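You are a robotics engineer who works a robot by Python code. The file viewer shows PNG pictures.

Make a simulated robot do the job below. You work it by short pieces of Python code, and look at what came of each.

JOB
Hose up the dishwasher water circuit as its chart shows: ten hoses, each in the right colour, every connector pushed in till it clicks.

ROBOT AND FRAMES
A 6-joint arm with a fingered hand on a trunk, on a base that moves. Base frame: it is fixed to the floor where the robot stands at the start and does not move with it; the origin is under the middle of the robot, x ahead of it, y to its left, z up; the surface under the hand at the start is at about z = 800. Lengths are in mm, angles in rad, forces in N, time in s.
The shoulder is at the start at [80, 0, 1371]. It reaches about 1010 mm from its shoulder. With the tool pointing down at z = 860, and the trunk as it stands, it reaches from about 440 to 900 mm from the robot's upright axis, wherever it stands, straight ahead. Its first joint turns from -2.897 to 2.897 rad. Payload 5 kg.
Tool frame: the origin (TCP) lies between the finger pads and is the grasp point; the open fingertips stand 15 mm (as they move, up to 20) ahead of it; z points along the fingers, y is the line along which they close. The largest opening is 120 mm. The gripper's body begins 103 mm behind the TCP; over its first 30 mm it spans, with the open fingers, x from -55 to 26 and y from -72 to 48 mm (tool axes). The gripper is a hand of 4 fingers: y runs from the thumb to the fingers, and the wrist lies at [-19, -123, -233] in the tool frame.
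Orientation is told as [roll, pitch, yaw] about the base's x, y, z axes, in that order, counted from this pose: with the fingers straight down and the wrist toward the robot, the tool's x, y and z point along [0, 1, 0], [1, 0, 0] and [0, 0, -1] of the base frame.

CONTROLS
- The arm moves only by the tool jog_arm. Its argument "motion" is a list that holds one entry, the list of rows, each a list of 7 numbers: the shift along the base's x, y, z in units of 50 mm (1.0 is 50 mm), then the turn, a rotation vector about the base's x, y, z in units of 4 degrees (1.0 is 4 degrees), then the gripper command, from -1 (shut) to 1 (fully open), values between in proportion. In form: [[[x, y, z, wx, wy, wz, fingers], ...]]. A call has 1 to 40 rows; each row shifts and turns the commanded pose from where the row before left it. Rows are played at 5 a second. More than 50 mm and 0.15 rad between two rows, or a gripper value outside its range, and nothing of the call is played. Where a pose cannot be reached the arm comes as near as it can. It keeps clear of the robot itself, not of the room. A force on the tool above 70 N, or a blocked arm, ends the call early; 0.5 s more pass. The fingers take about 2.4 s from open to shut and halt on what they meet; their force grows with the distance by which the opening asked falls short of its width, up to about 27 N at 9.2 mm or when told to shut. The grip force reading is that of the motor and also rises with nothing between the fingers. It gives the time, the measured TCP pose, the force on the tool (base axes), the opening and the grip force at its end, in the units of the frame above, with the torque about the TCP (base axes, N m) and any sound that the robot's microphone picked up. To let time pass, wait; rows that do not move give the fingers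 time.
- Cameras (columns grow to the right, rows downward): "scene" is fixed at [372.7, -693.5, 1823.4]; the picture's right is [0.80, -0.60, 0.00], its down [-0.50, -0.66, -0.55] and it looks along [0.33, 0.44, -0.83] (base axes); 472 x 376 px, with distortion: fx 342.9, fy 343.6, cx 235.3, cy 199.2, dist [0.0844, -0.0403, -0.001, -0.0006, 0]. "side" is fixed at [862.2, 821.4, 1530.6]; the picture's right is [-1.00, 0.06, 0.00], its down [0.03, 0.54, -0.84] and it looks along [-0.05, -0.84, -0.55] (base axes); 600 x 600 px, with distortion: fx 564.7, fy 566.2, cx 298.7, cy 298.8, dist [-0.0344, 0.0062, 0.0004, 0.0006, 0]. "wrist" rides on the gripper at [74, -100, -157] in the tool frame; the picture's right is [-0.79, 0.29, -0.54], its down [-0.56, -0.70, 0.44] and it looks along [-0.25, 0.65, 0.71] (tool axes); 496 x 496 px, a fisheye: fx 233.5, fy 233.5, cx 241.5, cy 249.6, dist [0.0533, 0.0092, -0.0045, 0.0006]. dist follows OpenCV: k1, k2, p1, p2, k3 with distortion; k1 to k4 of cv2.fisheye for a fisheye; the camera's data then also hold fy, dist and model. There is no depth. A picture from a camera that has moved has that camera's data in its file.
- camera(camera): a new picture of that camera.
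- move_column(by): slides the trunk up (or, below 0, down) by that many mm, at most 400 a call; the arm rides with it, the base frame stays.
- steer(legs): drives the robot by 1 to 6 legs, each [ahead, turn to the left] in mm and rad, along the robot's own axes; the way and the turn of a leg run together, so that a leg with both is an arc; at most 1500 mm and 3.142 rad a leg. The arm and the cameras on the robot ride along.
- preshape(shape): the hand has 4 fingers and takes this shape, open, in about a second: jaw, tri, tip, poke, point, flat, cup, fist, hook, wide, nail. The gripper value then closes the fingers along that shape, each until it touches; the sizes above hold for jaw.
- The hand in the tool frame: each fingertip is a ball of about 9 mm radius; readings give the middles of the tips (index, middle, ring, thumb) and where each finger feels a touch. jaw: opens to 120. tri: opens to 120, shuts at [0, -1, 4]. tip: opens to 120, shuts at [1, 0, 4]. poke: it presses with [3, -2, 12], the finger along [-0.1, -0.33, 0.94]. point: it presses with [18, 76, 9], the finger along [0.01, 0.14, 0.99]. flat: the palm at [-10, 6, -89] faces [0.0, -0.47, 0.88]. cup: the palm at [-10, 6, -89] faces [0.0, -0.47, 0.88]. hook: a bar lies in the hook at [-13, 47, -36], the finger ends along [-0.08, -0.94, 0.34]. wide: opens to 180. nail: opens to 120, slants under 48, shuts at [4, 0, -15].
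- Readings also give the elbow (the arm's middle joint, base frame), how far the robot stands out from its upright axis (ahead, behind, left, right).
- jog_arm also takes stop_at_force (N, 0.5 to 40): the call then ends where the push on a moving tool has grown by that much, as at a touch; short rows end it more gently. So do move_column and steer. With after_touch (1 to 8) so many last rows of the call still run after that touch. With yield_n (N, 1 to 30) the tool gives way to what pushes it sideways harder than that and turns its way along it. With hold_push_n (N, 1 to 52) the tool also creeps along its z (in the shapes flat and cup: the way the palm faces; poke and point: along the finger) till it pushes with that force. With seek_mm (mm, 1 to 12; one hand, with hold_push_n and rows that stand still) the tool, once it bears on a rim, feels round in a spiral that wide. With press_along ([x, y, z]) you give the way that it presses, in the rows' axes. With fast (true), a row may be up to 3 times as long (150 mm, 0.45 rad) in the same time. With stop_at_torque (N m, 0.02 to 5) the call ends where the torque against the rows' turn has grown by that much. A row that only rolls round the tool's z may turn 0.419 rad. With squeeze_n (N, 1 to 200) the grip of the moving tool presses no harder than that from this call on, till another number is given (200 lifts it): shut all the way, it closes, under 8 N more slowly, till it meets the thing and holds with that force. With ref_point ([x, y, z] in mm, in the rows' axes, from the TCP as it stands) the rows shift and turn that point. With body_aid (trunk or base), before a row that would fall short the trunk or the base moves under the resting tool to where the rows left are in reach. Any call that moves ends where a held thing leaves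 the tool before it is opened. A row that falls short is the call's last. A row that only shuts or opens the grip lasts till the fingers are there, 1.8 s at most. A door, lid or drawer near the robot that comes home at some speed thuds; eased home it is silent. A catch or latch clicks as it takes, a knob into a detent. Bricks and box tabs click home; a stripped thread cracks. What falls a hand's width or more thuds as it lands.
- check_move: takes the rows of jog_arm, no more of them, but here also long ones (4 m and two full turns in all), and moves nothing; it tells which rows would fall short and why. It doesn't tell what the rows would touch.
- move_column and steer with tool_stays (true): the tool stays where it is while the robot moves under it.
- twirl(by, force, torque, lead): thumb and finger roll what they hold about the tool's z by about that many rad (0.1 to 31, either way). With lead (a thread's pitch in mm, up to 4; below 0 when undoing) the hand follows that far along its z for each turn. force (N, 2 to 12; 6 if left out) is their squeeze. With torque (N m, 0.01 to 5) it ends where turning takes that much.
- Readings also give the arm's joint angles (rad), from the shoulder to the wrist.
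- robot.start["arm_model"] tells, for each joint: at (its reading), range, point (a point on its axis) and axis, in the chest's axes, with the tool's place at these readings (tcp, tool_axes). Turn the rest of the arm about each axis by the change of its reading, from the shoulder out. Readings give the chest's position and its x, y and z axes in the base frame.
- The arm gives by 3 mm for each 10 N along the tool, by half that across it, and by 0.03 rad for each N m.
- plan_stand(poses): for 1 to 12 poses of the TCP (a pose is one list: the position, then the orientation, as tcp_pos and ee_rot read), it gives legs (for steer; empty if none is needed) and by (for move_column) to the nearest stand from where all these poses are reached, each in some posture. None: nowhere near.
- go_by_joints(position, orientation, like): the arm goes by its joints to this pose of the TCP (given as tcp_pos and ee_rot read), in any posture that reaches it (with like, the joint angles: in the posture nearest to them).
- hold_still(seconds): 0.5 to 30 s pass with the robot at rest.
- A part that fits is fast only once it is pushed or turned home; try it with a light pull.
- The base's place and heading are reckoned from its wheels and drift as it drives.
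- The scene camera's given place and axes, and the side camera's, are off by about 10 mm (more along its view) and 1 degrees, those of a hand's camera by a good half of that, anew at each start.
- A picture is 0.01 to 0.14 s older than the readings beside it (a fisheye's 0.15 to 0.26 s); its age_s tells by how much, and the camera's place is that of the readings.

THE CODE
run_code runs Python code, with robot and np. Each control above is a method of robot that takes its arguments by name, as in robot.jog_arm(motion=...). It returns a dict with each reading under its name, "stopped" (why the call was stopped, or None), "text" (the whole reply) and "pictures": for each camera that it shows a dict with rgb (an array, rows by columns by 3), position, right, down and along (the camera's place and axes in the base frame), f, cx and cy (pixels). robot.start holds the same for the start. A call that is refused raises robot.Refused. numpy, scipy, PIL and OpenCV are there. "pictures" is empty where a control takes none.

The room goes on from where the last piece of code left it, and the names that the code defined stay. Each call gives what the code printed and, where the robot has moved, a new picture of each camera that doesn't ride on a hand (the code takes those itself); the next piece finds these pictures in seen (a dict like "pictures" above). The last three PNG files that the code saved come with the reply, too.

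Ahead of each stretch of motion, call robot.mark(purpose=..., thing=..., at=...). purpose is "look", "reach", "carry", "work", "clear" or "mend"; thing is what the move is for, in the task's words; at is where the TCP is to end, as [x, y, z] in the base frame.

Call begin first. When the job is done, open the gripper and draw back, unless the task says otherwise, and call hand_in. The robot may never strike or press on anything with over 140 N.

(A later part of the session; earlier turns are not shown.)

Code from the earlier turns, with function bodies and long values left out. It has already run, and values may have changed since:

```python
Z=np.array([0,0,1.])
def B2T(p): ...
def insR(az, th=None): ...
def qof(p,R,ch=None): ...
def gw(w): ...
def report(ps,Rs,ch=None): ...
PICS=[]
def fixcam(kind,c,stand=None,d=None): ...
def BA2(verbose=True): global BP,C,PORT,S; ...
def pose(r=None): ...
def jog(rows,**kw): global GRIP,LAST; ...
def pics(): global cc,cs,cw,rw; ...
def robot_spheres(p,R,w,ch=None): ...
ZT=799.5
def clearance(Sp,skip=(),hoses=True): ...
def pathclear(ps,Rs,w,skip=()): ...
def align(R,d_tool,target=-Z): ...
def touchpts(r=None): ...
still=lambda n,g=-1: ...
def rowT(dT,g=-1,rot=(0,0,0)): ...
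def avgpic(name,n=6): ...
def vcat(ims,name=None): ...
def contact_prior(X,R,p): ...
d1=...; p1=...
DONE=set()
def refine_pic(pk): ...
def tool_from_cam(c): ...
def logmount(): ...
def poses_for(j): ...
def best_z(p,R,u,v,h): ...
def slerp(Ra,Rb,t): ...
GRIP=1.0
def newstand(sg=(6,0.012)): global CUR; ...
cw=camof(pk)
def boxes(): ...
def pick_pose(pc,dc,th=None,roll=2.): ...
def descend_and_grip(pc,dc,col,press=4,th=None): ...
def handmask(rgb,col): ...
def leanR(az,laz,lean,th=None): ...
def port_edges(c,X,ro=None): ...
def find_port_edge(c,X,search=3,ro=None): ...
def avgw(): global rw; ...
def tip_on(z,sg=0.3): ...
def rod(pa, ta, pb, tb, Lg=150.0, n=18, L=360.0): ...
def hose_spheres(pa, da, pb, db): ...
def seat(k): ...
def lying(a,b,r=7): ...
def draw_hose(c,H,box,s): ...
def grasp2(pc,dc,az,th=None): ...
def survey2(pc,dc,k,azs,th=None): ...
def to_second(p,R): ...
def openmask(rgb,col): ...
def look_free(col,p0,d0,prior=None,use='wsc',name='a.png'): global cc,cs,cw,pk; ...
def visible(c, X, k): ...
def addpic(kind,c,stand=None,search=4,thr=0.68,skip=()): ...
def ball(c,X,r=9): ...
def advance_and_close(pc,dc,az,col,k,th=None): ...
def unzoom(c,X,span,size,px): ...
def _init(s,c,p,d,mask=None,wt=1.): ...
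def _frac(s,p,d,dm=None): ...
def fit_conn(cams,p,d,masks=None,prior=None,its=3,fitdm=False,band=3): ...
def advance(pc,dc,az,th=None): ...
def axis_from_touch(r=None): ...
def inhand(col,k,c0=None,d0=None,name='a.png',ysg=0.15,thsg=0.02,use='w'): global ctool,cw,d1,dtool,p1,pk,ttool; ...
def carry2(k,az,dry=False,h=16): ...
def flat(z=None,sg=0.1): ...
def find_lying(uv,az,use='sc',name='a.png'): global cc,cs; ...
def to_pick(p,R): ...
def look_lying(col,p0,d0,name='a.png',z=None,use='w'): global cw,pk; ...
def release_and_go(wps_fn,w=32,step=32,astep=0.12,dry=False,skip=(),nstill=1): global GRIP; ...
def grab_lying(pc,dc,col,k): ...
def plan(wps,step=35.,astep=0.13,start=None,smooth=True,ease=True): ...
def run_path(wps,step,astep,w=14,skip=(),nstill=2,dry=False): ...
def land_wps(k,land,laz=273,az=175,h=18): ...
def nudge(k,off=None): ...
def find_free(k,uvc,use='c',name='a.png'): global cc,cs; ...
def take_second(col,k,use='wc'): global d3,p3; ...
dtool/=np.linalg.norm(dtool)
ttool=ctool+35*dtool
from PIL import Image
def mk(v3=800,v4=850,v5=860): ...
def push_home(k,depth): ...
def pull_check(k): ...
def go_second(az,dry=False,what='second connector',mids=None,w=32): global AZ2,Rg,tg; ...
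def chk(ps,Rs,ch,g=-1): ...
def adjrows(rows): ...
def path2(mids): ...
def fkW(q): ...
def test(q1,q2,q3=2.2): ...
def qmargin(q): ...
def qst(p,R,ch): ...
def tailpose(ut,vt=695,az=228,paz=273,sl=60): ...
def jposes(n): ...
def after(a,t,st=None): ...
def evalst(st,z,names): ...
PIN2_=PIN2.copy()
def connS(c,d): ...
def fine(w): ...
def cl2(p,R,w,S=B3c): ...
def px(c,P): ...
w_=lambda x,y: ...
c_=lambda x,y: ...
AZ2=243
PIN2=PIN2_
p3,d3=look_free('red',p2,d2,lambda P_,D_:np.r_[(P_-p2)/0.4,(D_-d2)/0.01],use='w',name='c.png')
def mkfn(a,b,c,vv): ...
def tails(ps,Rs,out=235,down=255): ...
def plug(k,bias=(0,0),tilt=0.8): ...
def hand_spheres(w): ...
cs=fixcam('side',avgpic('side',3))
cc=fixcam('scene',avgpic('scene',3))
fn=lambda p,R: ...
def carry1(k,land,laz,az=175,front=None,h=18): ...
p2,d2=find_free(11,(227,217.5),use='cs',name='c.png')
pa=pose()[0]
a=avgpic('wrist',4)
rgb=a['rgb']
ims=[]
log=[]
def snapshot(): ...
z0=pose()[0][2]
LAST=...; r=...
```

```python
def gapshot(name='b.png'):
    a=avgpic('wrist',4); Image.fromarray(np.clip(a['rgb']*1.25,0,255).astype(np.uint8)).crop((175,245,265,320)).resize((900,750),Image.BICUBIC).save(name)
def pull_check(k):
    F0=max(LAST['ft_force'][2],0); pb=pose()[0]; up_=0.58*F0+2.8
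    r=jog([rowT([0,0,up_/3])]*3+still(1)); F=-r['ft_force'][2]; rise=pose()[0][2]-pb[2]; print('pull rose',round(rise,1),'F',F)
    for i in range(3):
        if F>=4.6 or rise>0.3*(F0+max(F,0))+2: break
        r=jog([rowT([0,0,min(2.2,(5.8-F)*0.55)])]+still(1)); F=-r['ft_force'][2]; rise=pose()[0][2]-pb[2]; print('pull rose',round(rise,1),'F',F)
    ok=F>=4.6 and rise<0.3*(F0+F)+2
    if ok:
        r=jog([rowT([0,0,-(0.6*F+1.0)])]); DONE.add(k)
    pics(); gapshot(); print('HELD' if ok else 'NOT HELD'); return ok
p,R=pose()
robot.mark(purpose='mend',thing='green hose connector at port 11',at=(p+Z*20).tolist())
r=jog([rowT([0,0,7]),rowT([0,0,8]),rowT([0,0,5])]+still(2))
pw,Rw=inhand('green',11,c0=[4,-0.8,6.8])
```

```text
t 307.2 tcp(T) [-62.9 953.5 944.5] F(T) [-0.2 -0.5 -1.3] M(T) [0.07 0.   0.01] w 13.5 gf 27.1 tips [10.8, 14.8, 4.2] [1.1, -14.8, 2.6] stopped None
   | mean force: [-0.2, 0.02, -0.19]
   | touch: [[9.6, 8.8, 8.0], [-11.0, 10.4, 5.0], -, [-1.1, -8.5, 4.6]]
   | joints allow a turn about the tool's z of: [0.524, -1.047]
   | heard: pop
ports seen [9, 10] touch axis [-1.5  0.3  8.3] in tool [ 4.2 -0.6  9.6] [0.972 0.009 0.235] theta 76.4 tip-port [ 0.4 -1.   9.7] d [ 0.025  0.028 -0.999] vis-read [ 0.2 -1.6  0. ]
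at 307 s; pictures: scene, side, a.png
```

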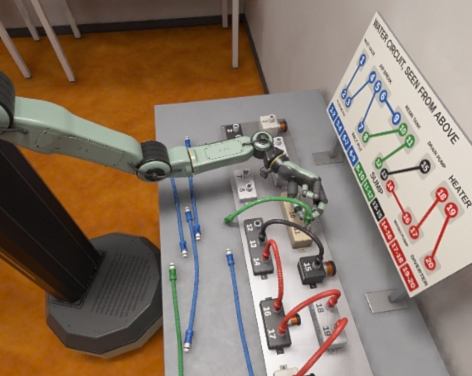

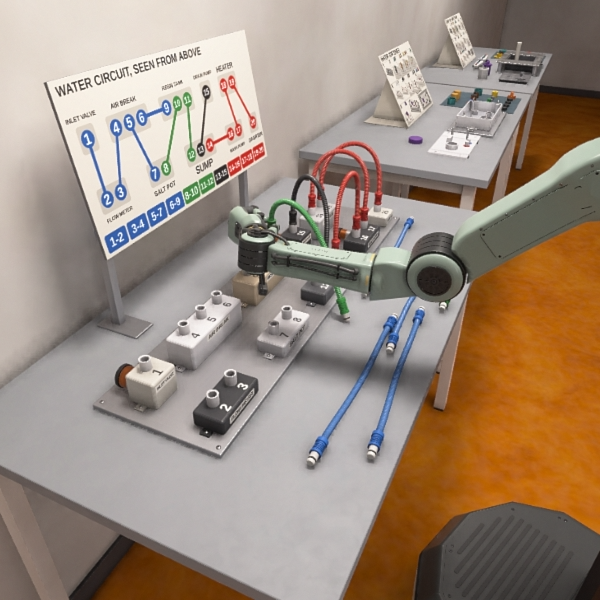

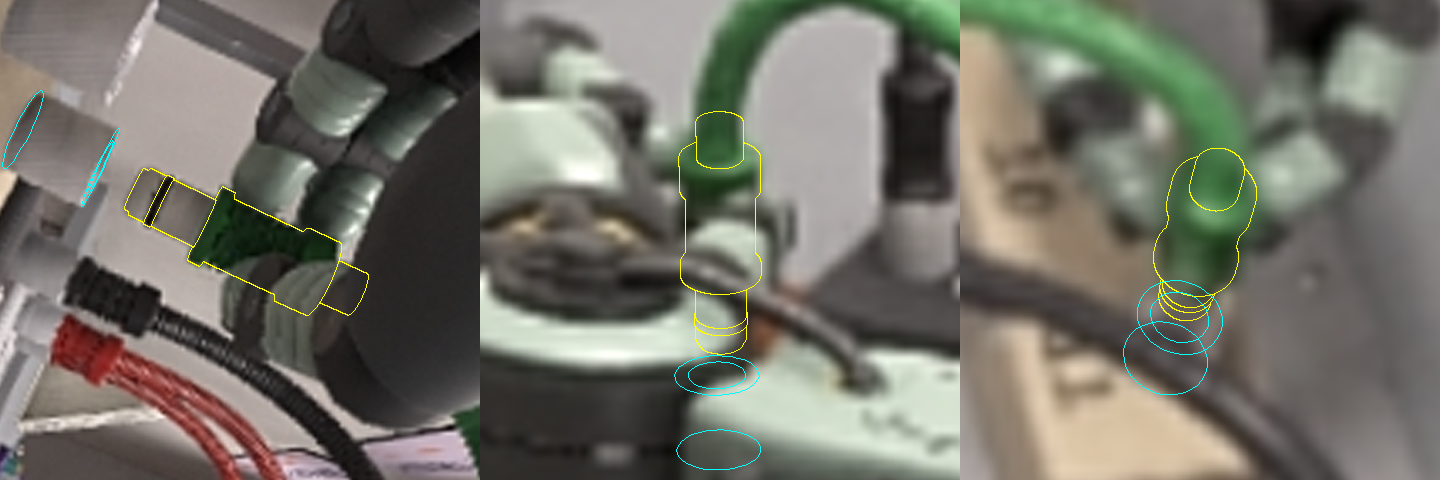

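```python
ok=plug(11,tilt=0)
```

```text
t 308.1 tcp(T) [-64.4 954.5 940.4] F(T) [ 0.5  0.5 -0.6] M(T) [ 0.05  0.01 -0.01] w 13.5 gf 26.8 tips [11.0, 14.4, 4.2] [1.1, -14.8, 2.6] stopped None
   | touch: [[9.9, 9.0, 7.0], [-11.3, 10.4, 4.9], -, [-1.5, -8.3, 4.6]]
   | joints allow a turn about the tool's z of: [0.524, -1.047]
above rim [-1.1 -0.   5.6]
t 310.1 tcp(T) [-63.4 955.5 925.6] F(T) [-1.5  0.8 -0.8] M(T) [0.06 0.03 0.02] w 13.6 gf 27.5 tips [11.0, 14.4, 4.2] [0.1, -14.5, 3.5] stopped stopped in row 6: the force on the tool changed by as much as was asked; the commanded pose now lies on the row's line, as far along as the tool got
   | touch: [[10.3, 8.8, 6.9], [-11.2, 10.7, 6.7], -, [-0.6, -9.2, 4.6]]
   | joints allow a turn about the tool's z of: [0.349, -1.047]
   | stopped in row 6: the force on the tool changed by as much as was asked; the commanded pose now lies on the row's line, as far along as the tool got
tip [-0.2  1.  -9.2]
t 312.2 tcp(T) [-62.5 956.2 911.6] F(T) [-2.8  0.8 13.3] M(T) [0.13 0.01 0.04] w 13.3 gf 26.9 tips [10.7, 12.6, 4.2] [-2.9, -14.7, 2.1] stopped None
   | touch: [[12.0, 8.3, 7.3], [-14.2, 10.8, 5.9], -, [-2.5, -9.7, 4.7]]
   | joints allow a turn about the tool's z of: [0.175, -1.047]
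   | heard: snap
push moved [  0.9   0.7 -14. ]
t 313.4 tcp(T) [-62.6 954.6 913.7] F(T) [-2.6  0.2 -4.5] M(T) [-0.04  0.1   0.01] w 14.0 gf 26.6 tips [11.5, 13.7, 4.2] [-0.9, -15.4, 2.8] stopped None
   | touch: [[10.7, 9.4, 7.4], [-14.3, 11.1, 5.9], -, [-2.0, -9.3, 4.8]]
   | joints allow a turn about the tool's z of: [0.349, -1.047]
pull rose 2.1 F 4.5
t 313.8 tcp(T) [-62.6 954.6 913.8] F(T) [-1.7 -0.1 -5.4] M(T) [-0.05  0.05 -0.01] w 14.0 gf 27.0 tips [11.5, 13.7, 4.2] [-0.9, -15.4, 2.8] stopped None
   | touch: [[10.9, 9.1, 6.9], [-13.4, 11.2, 6.8], -, [-2.0, -8.8, 5.3]]
   | joints allow a turn about the tool's z of: [0.349, -1.047]
pull rose 2.2 F 5.4
t 314.5 tcp(T) [-63.4 955.6 913.7] F(T) [-1.4  1.2  3.6] M(T) [0.05 0.07 0.03] w 14.0 gf 27.2 tips [11.5, 13.7, 4.2] [-0.9, -14.8, 1.8] stopped None
   | touch: [[10.2, 9.5, 6.9], [-13.8, 11.3, 5.7], -, [-2.4, -8.5, 5.1]]
   | joints allow a turn about the tool's z of: [0.349, -1.047]
HELD
at 314 s; pictures: scene, side, b.png
```

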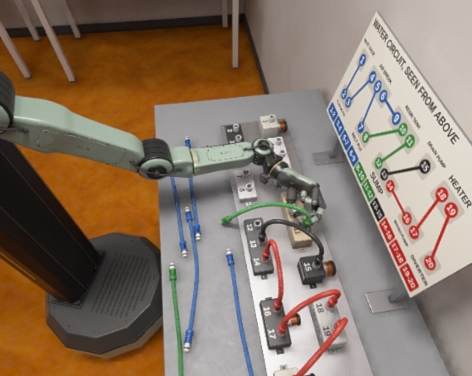

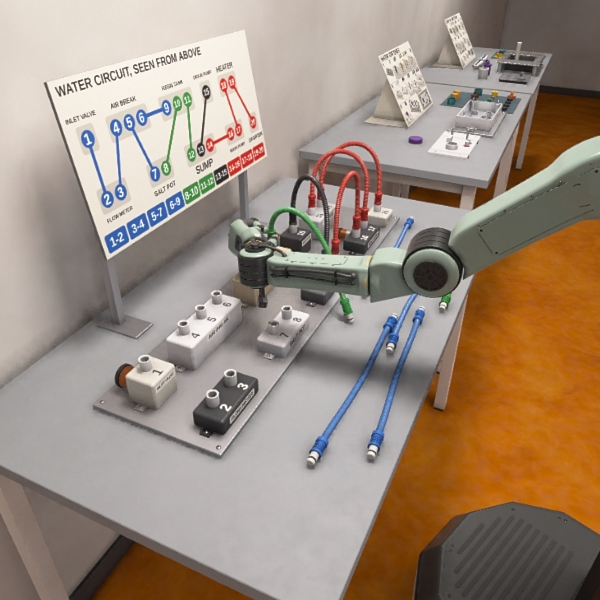

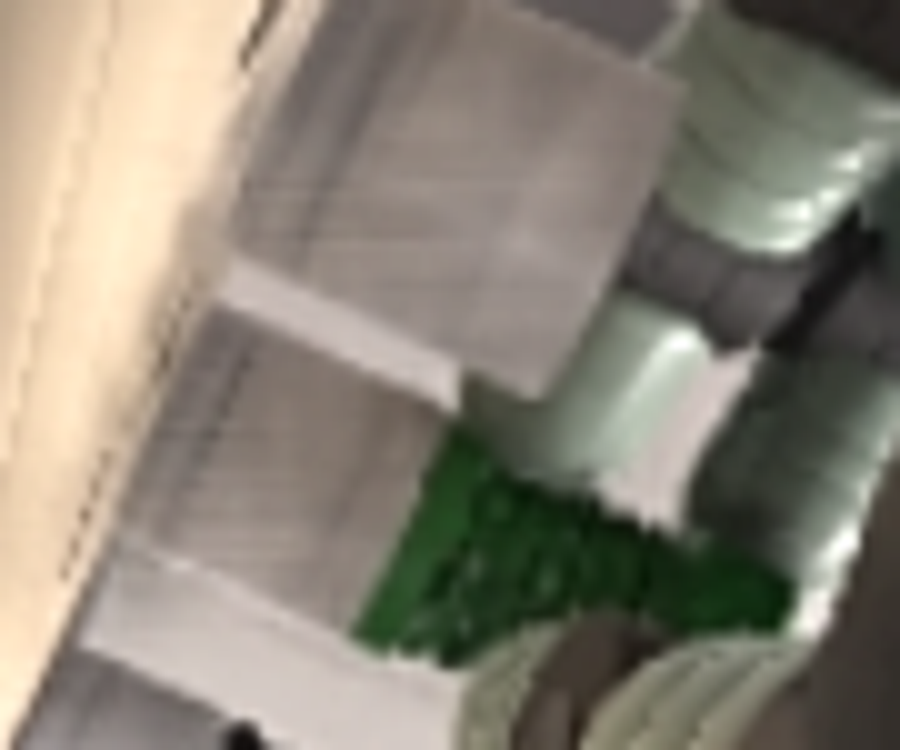

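```python
p2,d2=find_free(11,(225.5,217.5),use='cs',name='c.png')
T2=np.radians(75)
go_second(224,dry=True,mids=[([-150,915,975],0.2),([-205,800,965],0.6)],w=31)
```

```text
guess [-157.  717.  833.] 257 62.0
free end [-148.1  716.7  834.1] [-0.201 -0.444 -0.873] 61.0
17 rows; qmin [-0.66 -0.14  0.75 -1.43 -1.39 -1.19] qmax [-0.33  0.75  2.33 -0.03 -1.17  0.16] max dq 0.24
[(10.3, 'cur', 'sph20', 'row0'), (18.3, 'blk4', 'sph52', 'row0'), (18.6, 'port11', 'sph0', 'row0'), (25.7, 'port9', 'sph46', 'row0')]
every row is in reach
at 314 s; pictures: scene, side, c.png
```

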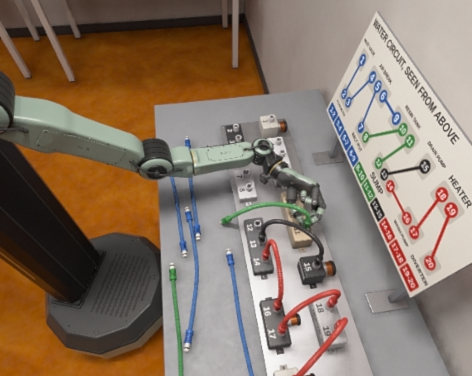

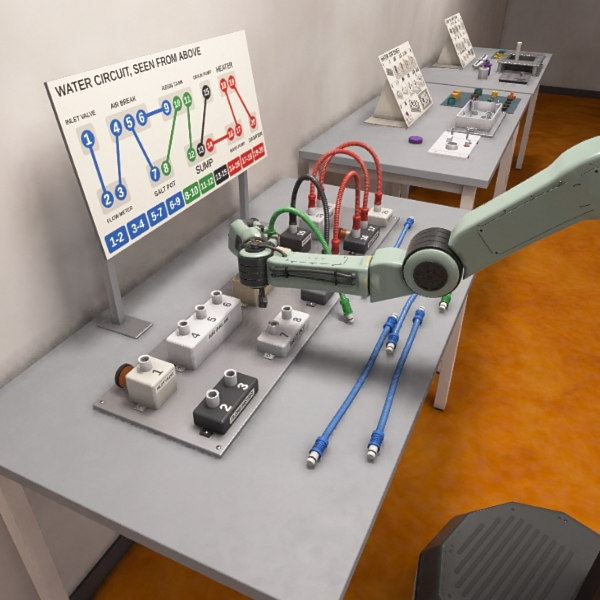

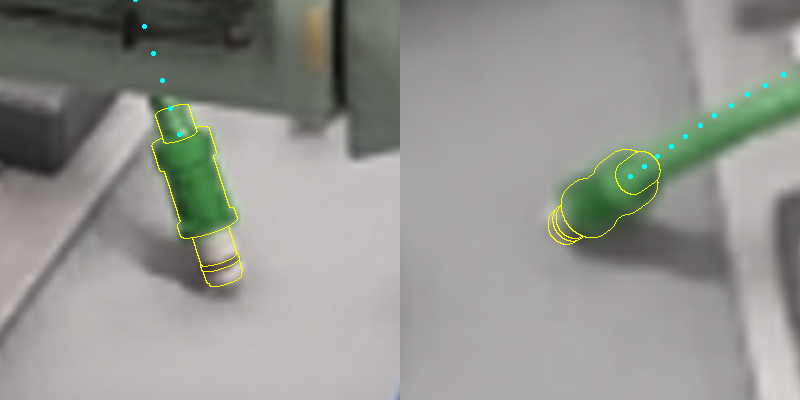

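```python
def release_and_go(wps_fn,w=32,step=32,astep=0.12,dry=False,skip=(),nstill=1):
    global GRIP
    p,R=pose(); Fz=LAST['ft_force'][2]; dz=0.45*Fz+0.5 if abs(Fz)>2 else 0.5
    first=[rowT([0,0,0 if Fz>0 else dz],gw(w-10)),rowT([0,0,dz if Fz>0 else 0],gw(w))]
    st_=(p+Z*0.5,R); G=GRIP; GRIP=gw(w); wps=wps_fn(*st_)
    rows,ps,Rs=plan(wps,step,astep,start=st_); GRIP=G
    ok=report(ps,Rs); print(pathclear(ps,Rs,w,skip))
    rest=np.r_[rows,still(nstill,rows[-1,6])] if nstill else rows
    t=robot.check_move(motion=[adjrows(np.r_[first,rest]).tolist()])['text'].split('\n')[0]; print(t)
    if dry: return
    assert ok and 'short' not in t
    jog(first); gapshot('gap.png')
    r=jog(rest); print('   err(T)',B2T(pose()[0]-ps[-1]).round(1)); return r
def second_look(col):
    global p2,d2,cs,cc
    pA,dA=p2.copy(),d2.copy(); cc=fixcam('scene',avgpic('scene',3))
    p2,d2=look_free(col,pA,dA,lambda P_,D_:np.r_[tip_on(ZT)(P_,D_),(D_-dA)/0.008,(P_-pA)/0.8],use='wc')
r=go_second(224,what='second connector of the green hose',mids=[([-150,915,975],0.2),([-205,800,965],0.6)],w=31)
second_look('green')
```

```text
17 rows; qmin [-0.66 -0.14  0.75 -1.43 -1.39 -1.19] qmax [-0.33  0.75  2.33 -0.03 -1.17  0.17] max dq 0.24
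[(10.3, 'cur', 'sph20', 'row0'), (18.2, 'blk4', 'sph52', 'row0'), (18.3, 'port11', 'sph0', 'row0'), (25.2, 'port9', 'sph46', 'row0')]
every row is in reach
t 316.4 tcp(T) [-61.7 956.  911.7] F(T) [0.2 0.2 0.5] M(T) [-0.    0.02  0.01] w 31.9 gf 0.0 tips [10.2, 23.7, 4.3] [0.1, -25.7, 3.0] stopped None
   | joints allow a turn about the tool's z of: [0.349, -1.047]
t 320.4 tcp(T) [-163.6  702.9  856.5] F(T) [ 0.8 -0.2  0.4] M(T) [ 0.01 -0.04  0.05] w 32.4 gf 0.1 tips [11.3, 25.0, 3.3] [0.1, -25.7, 3.9] stopped None
   | mean force: [-0.24, -0.35, -0.06]
   | joints allow a turn about the tool's z of: [2.967, -1.222]
   err(T) [ 3.  -1.9 -2. ]
ports [] conn [-147.1  715.8  834. ] [-0.199 -0.4   -0.894] in tool [ 3.1  2.2 30.6] [0.956 0.027 0.292] vis-read [ 1.  -0.7  0.4]
at 320 s; pictures: scene, side, gap.png, a.png
```

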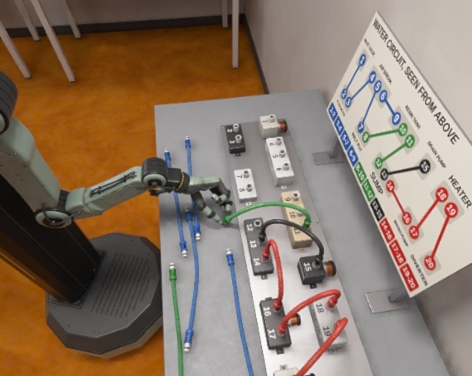

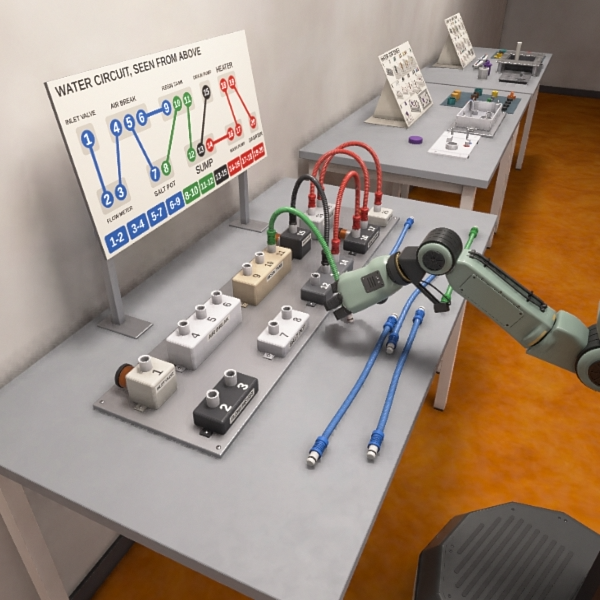

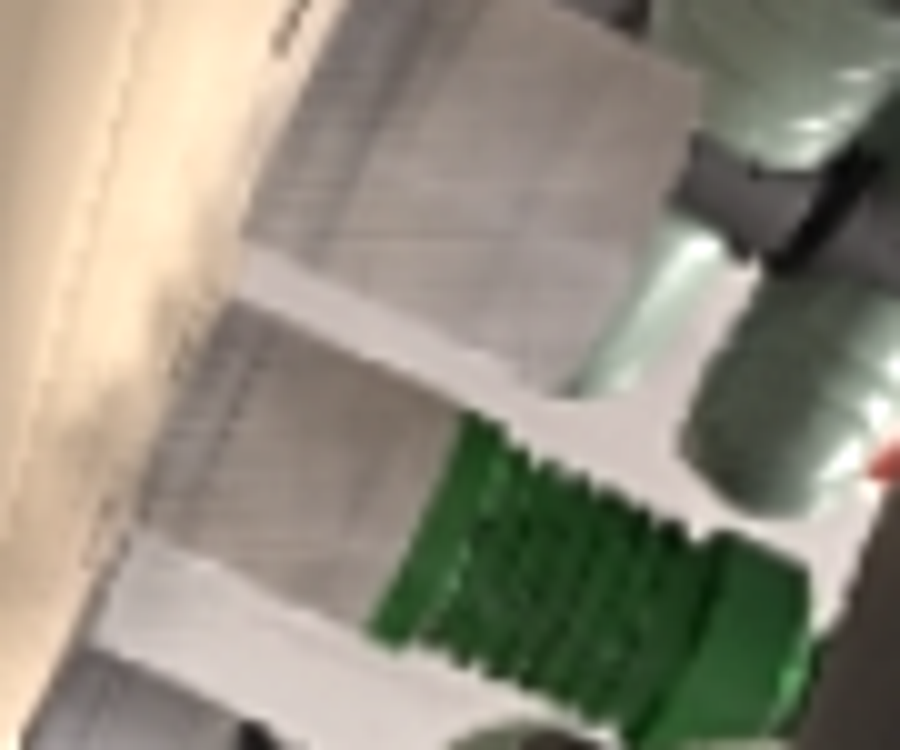

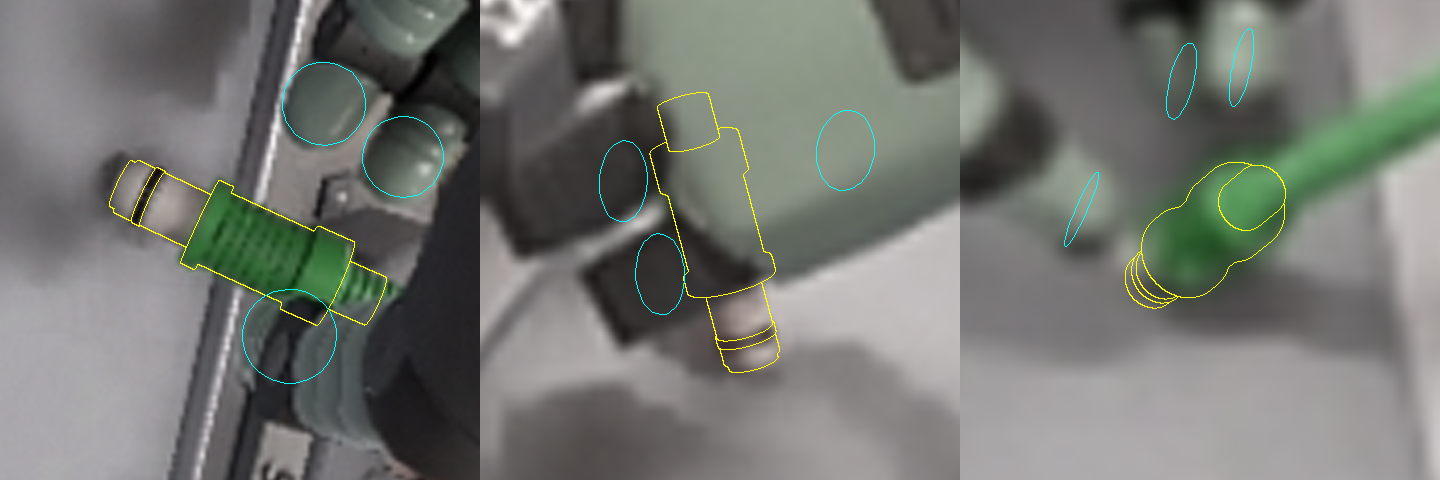

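```python
ok=take_second('green',12)
def plugsurvey(k,azs):
    for az in azs:
        Ri=align(insR(az,T2),dtool); s_=PORT[k]-Z*(19.5+3)-Ri@ttool
        q=qof(s_,Ri); print(az,clearance(robot_spheres(s_,Ri,14),skip=('port%d'%k,'cur'))[:3],clearance(robot_spheres(s_+Z*3,Ri,32),skip=('port%d'%k,'cur'))[:1],None if q is None else q.round(2))
if ok: plugsurvey(12,(205,215,225,235,245))
```

```text
delta [ 16.74   16.512 -20.269] [-0.026 -0.036 -0.003]
t 321.5 tcp(T) [-147.   721.5  835.4] F(T) [ 1.2  0.3 -0.1] M(T) [0.   0.01 0.04] w 32.4 gf 0.0 tips [11.3, 25.0, 3.3] [0.1, -25.7, 3.9] stopped None
   | joints allow a turn about the tool's z of: [0.698, -1.571]
ports [7] conn [-148.7  716.2  834.1] [-0.224 -0.391 -0.893] in tool [ 2.9 -1.3 -3. ] [0.968 0.028 0.248] vis-read [ 0.2 -1.3 -1.2]
t 324.0 tcp(T) [-149.5  718.6  839.1] F(T) [ 0.1 -0.5  1. ] M(T) [ 0.01  0.   -0.03] w 13.3 gf 27.6 tips [13.4, 10.7, 5.7] [-1.3, -19.6, 3.3] stopped None
   | mean force: [-0.09, -0.12, 0.19]
   | touch: [[11.2, 4.7, 5.3], [-12.6, 11.3, 3.1], -, [-0.5, -11.9, 2.8]]
   | joints allow a turn about the tool's z of: [3.142, -1.396]
[[13.4, 10.7, 5.7], [-12.2, 16.8, 3.9], [-33.4, -6.3, -75.7], [-1.3, -19.6, 3.3]]
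ports seen [7] touch axis [-0.8 -2.3  2.7] in tool [ 6.4 -1.7 -7.4] [0.948 0.052 0.313] theta 71.7 tip-port [ -59.4 -114.3  -60.4] d [-0.195 -0.332 -0.923] vis-read [-0.8 -0.6 -1.6]
205 [(16.0, 'blk12', 0), (24.5, 'a15', 20), (27.0, 'port13', 20)] [(19.2, 'blk12', 0)] [-0.41  0.04  1.82 -0.77 -0.78 -0.65]
215 [(16.0, 'blk12', 0), (23.1, 'a15', 20), (26.1, 'port13', 20)] [(19.1, 'blk12', 0)] [-0.32 -0.01  1.88 -0.44 -0.64 -0.97]
225 [(16.0, 'blk12', 0), (22.4, 'a15', 20), (25.7, 'port13', 20)] [(16.7, 'a15', 20)] [-0.21 -0.04  1.9   0.02 -0.58 -1.44]
235 [(16.0, 'blk12', 0), (22.5, 'a15', 21), (25.8, 'port13', 20)] [(15.2, 'a15', 20)] [-0.1  -0.04  1.9   0.49 -0.65 -1.9 ]
245 [(16.0, 'blk12', 0), (20.7, 'a15', 22), (25.9, 'port13', 22)] [(13.5, 'a15', 22)] [ 0.01 -0.01  1.87  0.81 -0.82 -2.23]
at 324 s; pictures: scene, side, c.png, a.png
```

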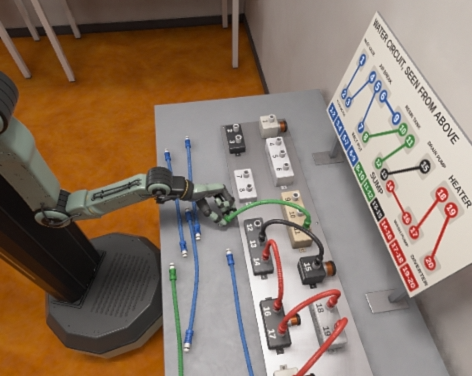

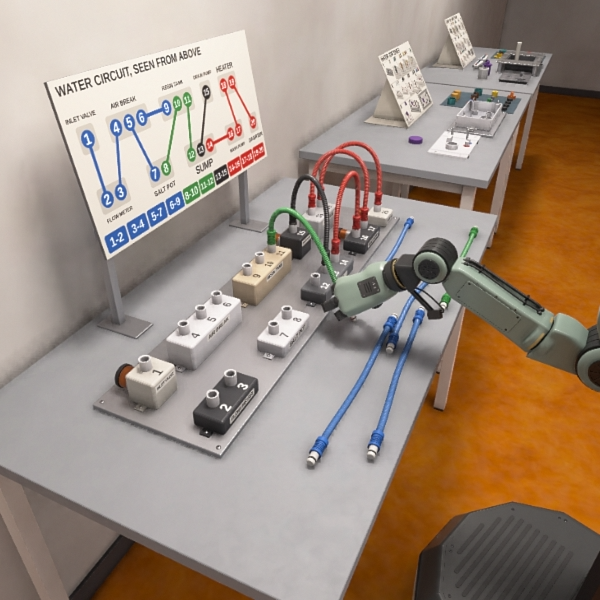

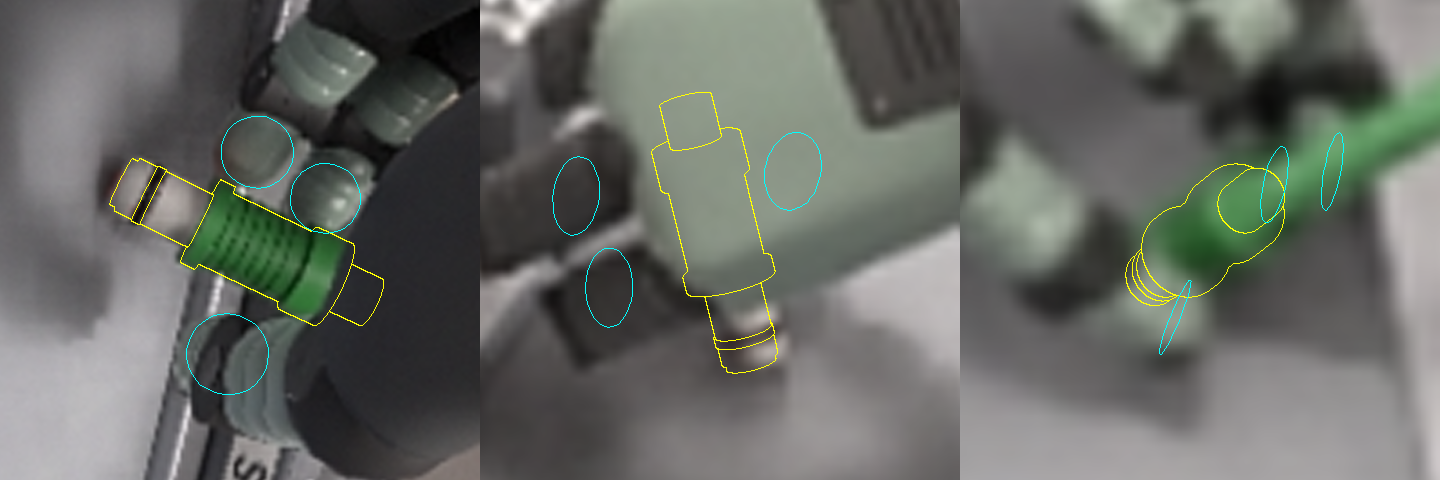

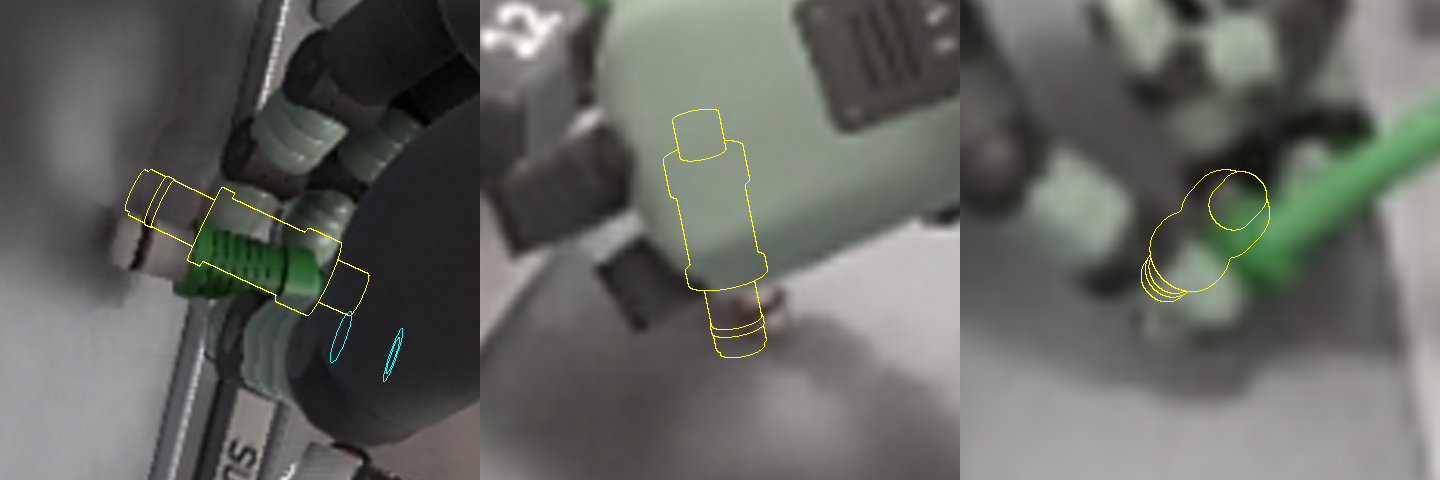

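```python
PICS.pop(); d0=np.array([0.95,-0.22,0.2]); d0/=np.linalg.norm(d0)
pw,Rw=inhand('green',12,[4,-3.3,3.5],d0,thsg=0.05)
Image.fromarray(cw['rgb'].astype(np.uint8)).crop((170,230,290,340)).resize((960,880),Image.LANCZOS).save('b.png')
```

```text
ports seen [7] touch axis [-0.8 -2.3  2.7] in tool [ 3.6 -2.7  5.4] [ 0.953 -0.227  0.2  ] theta 78.1 tip-port [ -45.4 -116.   -62.3] d [-0.067 -0.581 -0.811] vis-read [-0.8 -0.6 -1.6]
at 324 s; pictures: a.png, b.png
```

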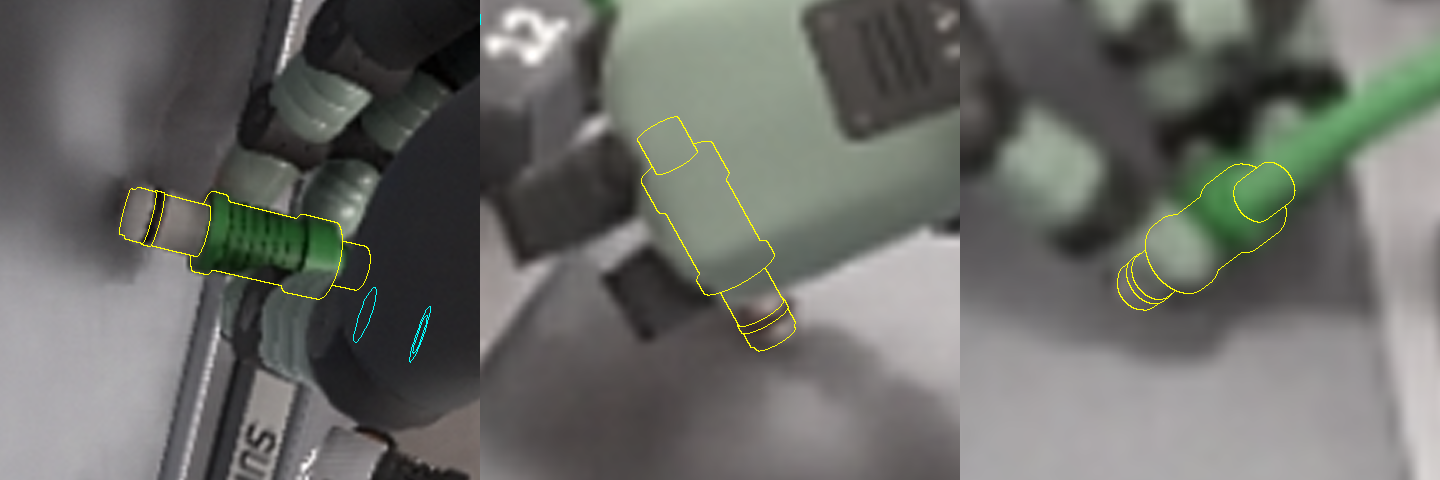

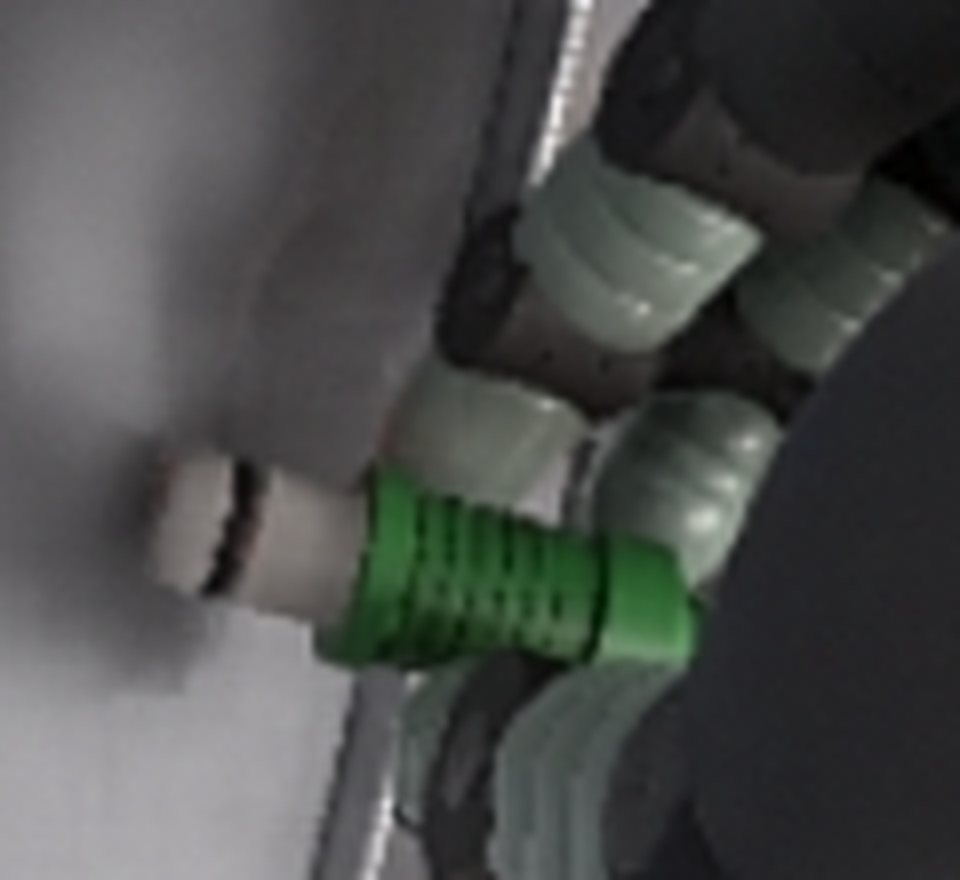

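```python
plugsurvey(12,(170,185,200,215,230,245,260))
Ri=align(insR(225,T2),dtool); s_=PORT[12]-Z*(22.5)-Ri@ttool; print(B2T(s_+Ri@np.array([77,-106,-164.])),B2T(s_+Ri@np.array([-19,-123,-233.])))
c_=rw['pictures']['wrist'] if 'pictures' in rw else rw; print(Rw.T@(cw['position']-pw))
```

```text
170 [(-9.5, 'board', 52), (0.0, 'blk7', 52), (0.2, 'table', 52)] [(-6.6, 'board', 52)] [-0.62  0.33  1.26 -1.54 -1.33  0.28]
185 [(0.2, 'table', 52), (19.0, 'port8', 47), (22.4, 'blk12', 0)] [(3.2, 'table', 52)] [-0.58  0.15  1.51 -1.49 -1.04  0.19]
200 [(0.2, 'table', 52), (22.3, 'B1', 52), (22.4, 'blk12', 0)] [(3.2, 'table', 52)] [-0.49  0.01  1.68 -1.39 -0.7   0.09]
215 [(-6.3, 'B1', 52), (0.2, 'table', 52), (12.6, 'B3', 52)] [(-4.6, 'B1', 52)] [-0.34 -0.09  1.79 -1.08 -0.31 -0.2 ]
230 [(-19.6, 'B1', 52), (-4.1, 'B3', 52), (0.2, 'table', 52)] [(-16.7, 'B1', 52)] [-0.14 -0.12  1.82  0.93 -0.24 -2.18]
245 [(-17.3, 'B1', 52), (-11.5, 'B3', 52), (0.2, 'table', 52)] [(-14.8, 'B1', 52)] [ 0.06 -0.08  1.77  1.37 -0.67 -2.6 ]
260 [(-11.6, 'B3', 52), (0.2, 'table', 52), (20.9, 'B2', 52)] [(-9.8, 'B3', 52)] [ 0.2   0.03  1.65  1.48 -1.06 -2.69]
[-164.804  619.029  818.721] [-169.123  556.119  920.158]
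[  69.832  -94.58  -157.878]
at 324 s; pictures: none, as the robot has not moved
```

```python
robot.mark(purpose='mend',thing='second connector of the green hose',at=pose()[0].tolist())
r=jog([rowT([0,0,0],gw(24)),rowT([0,0,0],gw(31))])
cs=fixcam('side',avgpic('side',3)); cc=fixcam('scene',avgpic('scene',3))
dA=(d2+d1)/np.linalg.norm(d2+d1); pA=p1.copy()
p2,d2=look_free('green',pA,dA,lambda P_,D_:np.r_[tip_on(ZT)(P_,D_),(D_-dA)/0.03,(P_-pA)/2],use='wc')
```

```text
t 325.7 tcp(T) [-149.5  718.7  839.1] F(T) [-0.1 -0.4  0. ] M(T) [-0.    0.02 -0.01] w 30.8 gf 0.0 tips [12.5, 25.2, 4.7] [0.2, -26.1, 3.3] stopped None
   | mean force: [0.23, 0.06, 0.09]
   | joints allow a turn about the tool's z of: [3.142, -1.396]
ports [7] conn [-145.   712.4  833.1] [-0.203 -0.482 -0.852] in tool [ 4.4 -6.9  3.1] [ 0.98  -0.056  0.192] vis-read [-0.7 -0.7 -1.7]
at 326 s; pictures: scene, side, a.png
```

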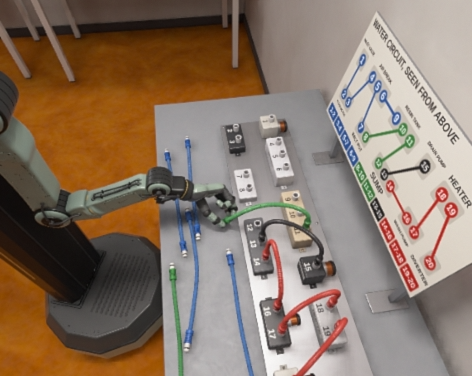

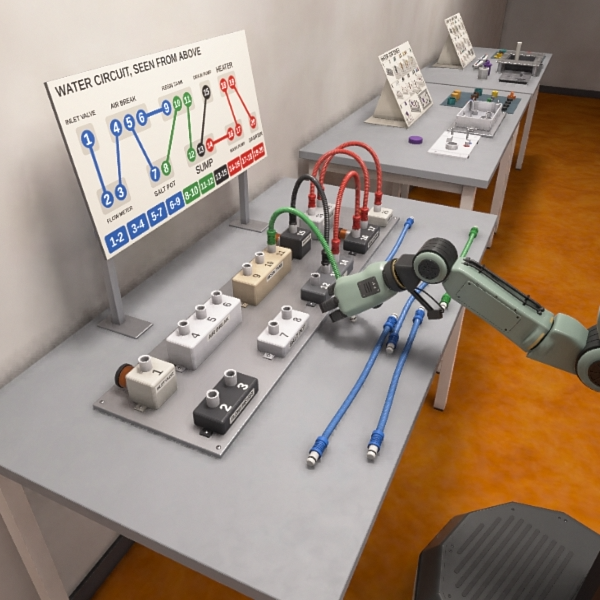

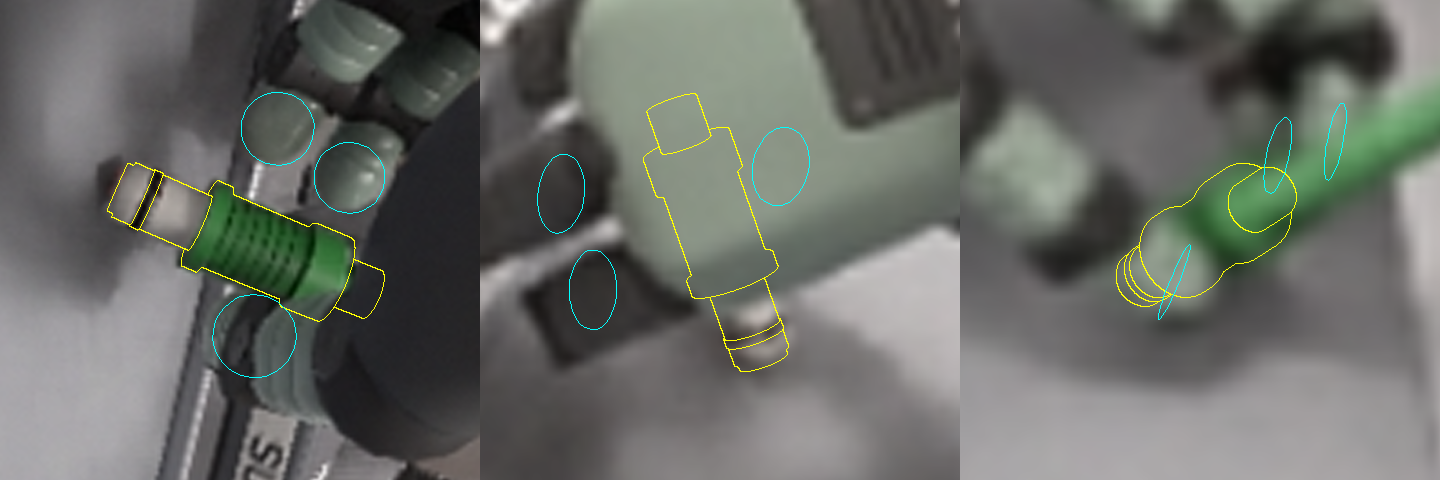

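```python
def take_second(col,k,n=2):
    global p3,d3,PIN2
    PIN2=np.array([-0.3,0.2,-1.2]); r=advance(p2,d2,AZ2); PIN2=PIN2_
    cc_=globals().__setitem__('cc',fixcam('scene',avgpic('scene',2)))
    p3,d3=look_free(col,p2,d2,lambda P_,D_:np.r_[tip_on(ZT)(P_,D_),(P_-p2)/1.2,(D_-d2)/0.02],use='w',name='c.png'); PICS.pop()
    Rw,pw=tool_from_cam(cw); c=Rw.T@(p3-pw); e=c-np.array([4.0,0.0,0.3])
    if np.abs(e).max()>5: print('OFF',e); return False
    e=np.where(np.abs(e)>np.array([2,1.5,2.2]),e*0.75,0); print('corr',e)
    r=jog([rowT(B2T(Rw@e),gw(28))]+still(3,-1)); print(r['fingertips'])
    if r['gripper_width']<8: print('EMPTY'); return False
    at=axis_from_touch(); d0=Rw.T@d3; T_=touchpts(); d0[1]=0
    try: d0[1]=((T_[0][1]-9.5)-(T_[1][1]-10.4))/(T_[0][0]-T_[1][0])*0.9
    except Exception as ex: print(ex)
    d0/=np.linalg.norm(d0); print('prior d',d0)
    inhand(col,k,[4.2,at[1]*0.8,at[2]+1.2],d0,thsg=0.04); return True
ok=take_second('green',12)
if ok: plugsurvey(12,(205,215,225,235,245))
```

```text
delta [ 6.786 -3.26  -1.389] [0.051 0.072 0.008]
t 326.6 tcp(T) [-144.1  715.8  838. ] F(T) [-1.   0.2  0.5] M(T) [-0.01  0.03 -0.01] w 30.8 gf 0.1 tips [12.5, 25.2, 4.7] [0.2, -26.1, 3.3] stopped None
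   | joints allow a turn about the tool's z of: [3.142, -1.222]
ports [7] conn [-144.8  713.6  832.4] [-0.227 -0.475 -0.85 ] in tool [3.9 0.  2.1] [0.969 0.021 0.245] vis-read [-0.5 -0.8 -1.4]
corr [0. 0. 0.]
t 328.7 tcp(T) [-144.2  715.7  837.8] F(T) [ 0.2  0.8 -0.1] M(T) [0.02 0.   0.  ] w 14.5 gf 27.4 tips [11.8, 16.0, 4.5] [-0.5, -16.4, 2.7] stopped None
   | mean force: [0.08, 0.07, 0.02]
   | touch: [[13.1, 9.7, 4.5], [-12.1, 9.5, 2.3], -, [-0.7, -8.7, 2.5]]
   | joints allow a turn about the tool's z of: [3.142, -1.222]
[[11.8, 16.0, 4.5], [-12.0, 15.3, 5.6], [-33.0, -7.3, -75.5], [-0.5, -16.4, 2.7]]
prior d [0.969 0.039 0.245]
ports seen [7] touch axis [-0.   0.4  1.5] in tool [4.  0.3 2.2] [0.953 0.036 0.3  ] theta 72.5 tip-port [ -47.4 -113.7  -64.5] d [-0.2   -0.431 -0.88 ] vis-read [ 0.9 -0.6 -1.3]
205 [(17.1, 'blk12', 0), (32.7, 'B1', 52), (33.8, 'a15', 20)] [(19.8, 'blk12', 0)] [-0.44  0.02  1.83 -0.82 -0.77 -0.59]
215 [(17.1, 'blk12', 0), (28.4, 'B1', 52), (31.2, 'a15', 20)] [(19.8, 'blk12', 0)] [-0.34 -0.04  1.89 -0.49 -0.62 -0.92]
225 [(17.1, 'blk12', 0), (24.9, 'B1', 52), (29.0, 'a15', 20)] [(19.8, 'blk12', 0)] [-0.22 -0.07  1.92  0.01 -0.55 -1.42]
235 [(17.1, 'blk12', 0), (25.5, 'B1', 52), (27.1, 'a15', 20)] [(19.8, 'blk12', 0)] [-0.1  -0.07  1.92  0.51 -0.62 -1.92]
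245 [(17.1, 'blk12', 0), (25.4, 'a15', 21), (27.6, 'B1', 52)] [(18.1, 'a15', 20)] [ 0.02 -0.04  1.89  0.85 -0.8  -2.26]
at 329 s; pictures: scene, side, c.png, a.png
```

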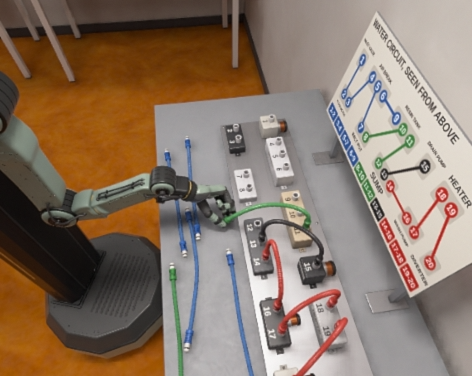

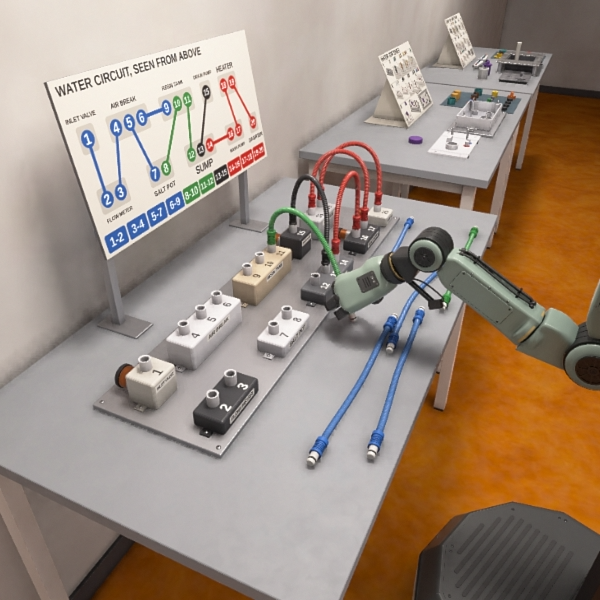

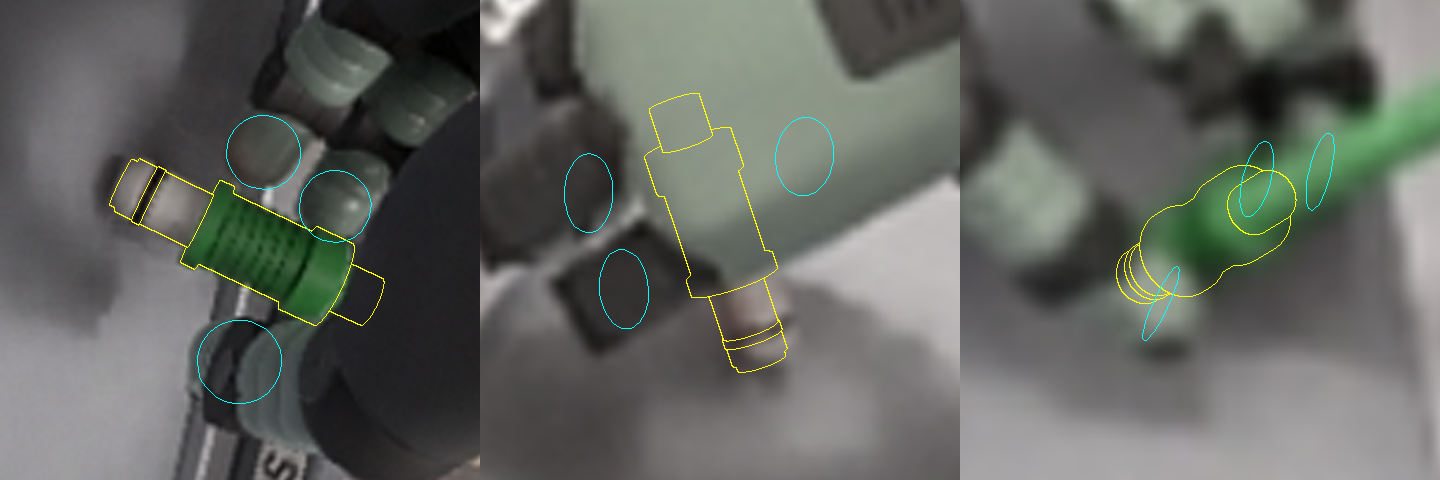

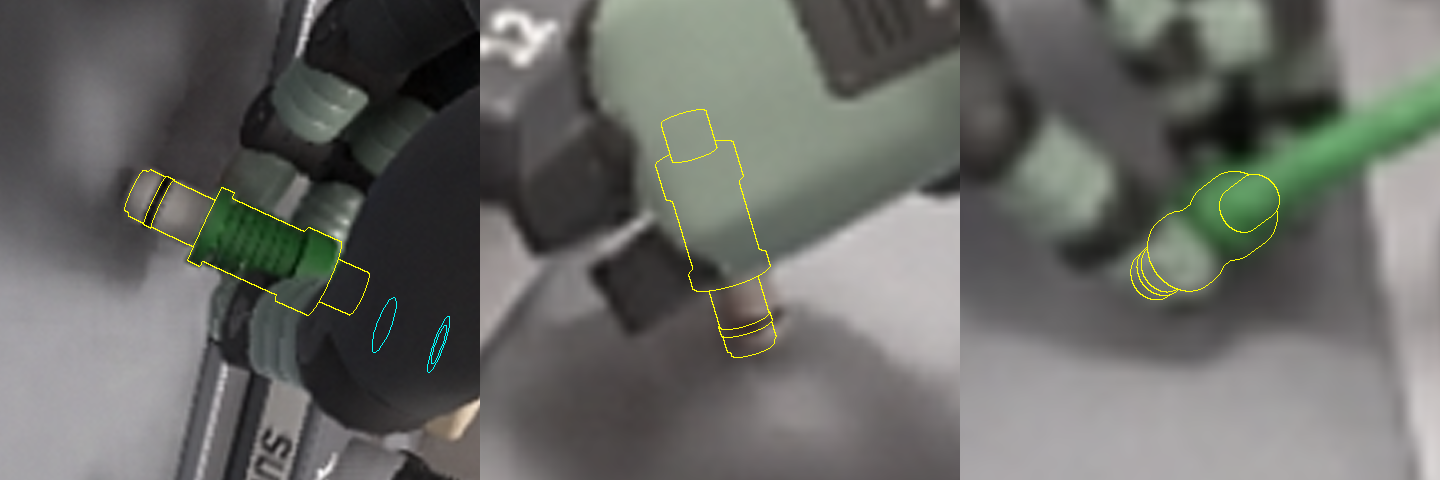

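```python
r=carry2(12,228,h=16)
pw,Rw=inhand('green',12,thsg=0.03)
```

```text
[(24.0, 'table', 'sph0', 'row0'), (25.7, 'blk12', 'sph10', 'row0'), (27.9, 'board', 'sph0', 'row0'), (31.9, 'a15', 'sph20', 'row9')] tip [(9.0, 'port12', 7), (31.0, 'blk12', 7)] seated [(19.6, 'blk12', 0), (27.2, 'B1', 52)]
10 rows; qmin [-0.26 -0.13  2.02  0.02 -1.18 -1.55] qmax [-0.18 -0.05  2.21  0.14 -0.67 -1.28] max dq 0.08
t 331.6 tcp(T) [-102.9  809.5  918.7] F(T) [ 0.1 -0.   0.1] M(T) [-0.03  0.02  0.01] w 14.6 gf 27.0 tips [11.8, 16.0, 4.5] [-0.5, -16.4, 2.7] stopped None
   | mean force: [0.13, -0.12, -0.46]
   | touch: [[12.1, 9.6, 4.1], [-12.0, 9.9, 2.6], -, [-0.3, -9.6, 1.9]]
   | joints allow a turn about the tool's z of: [0.349, -2.269]
   err(T) [ 0.9 -2.2 -2.6] rot [ 0.002  0.007 -0.005] q [-0.185, -0.052, 0.0, 2.018, 0.136, -0.67, -1.546]
ports seen [7, 8] touch axis [-0.1  0.   0.7] in tool [4.6 0.  2.2] [ 0.974 -0.012  0.225] theta 77.0 tip-port [-0.2 -7.4 13.8] d [-0.013 -0.097 -0.995] vis-read [-0.7 -1.5  0.8]
at 332 s; pictures: scene, side, a.png
```

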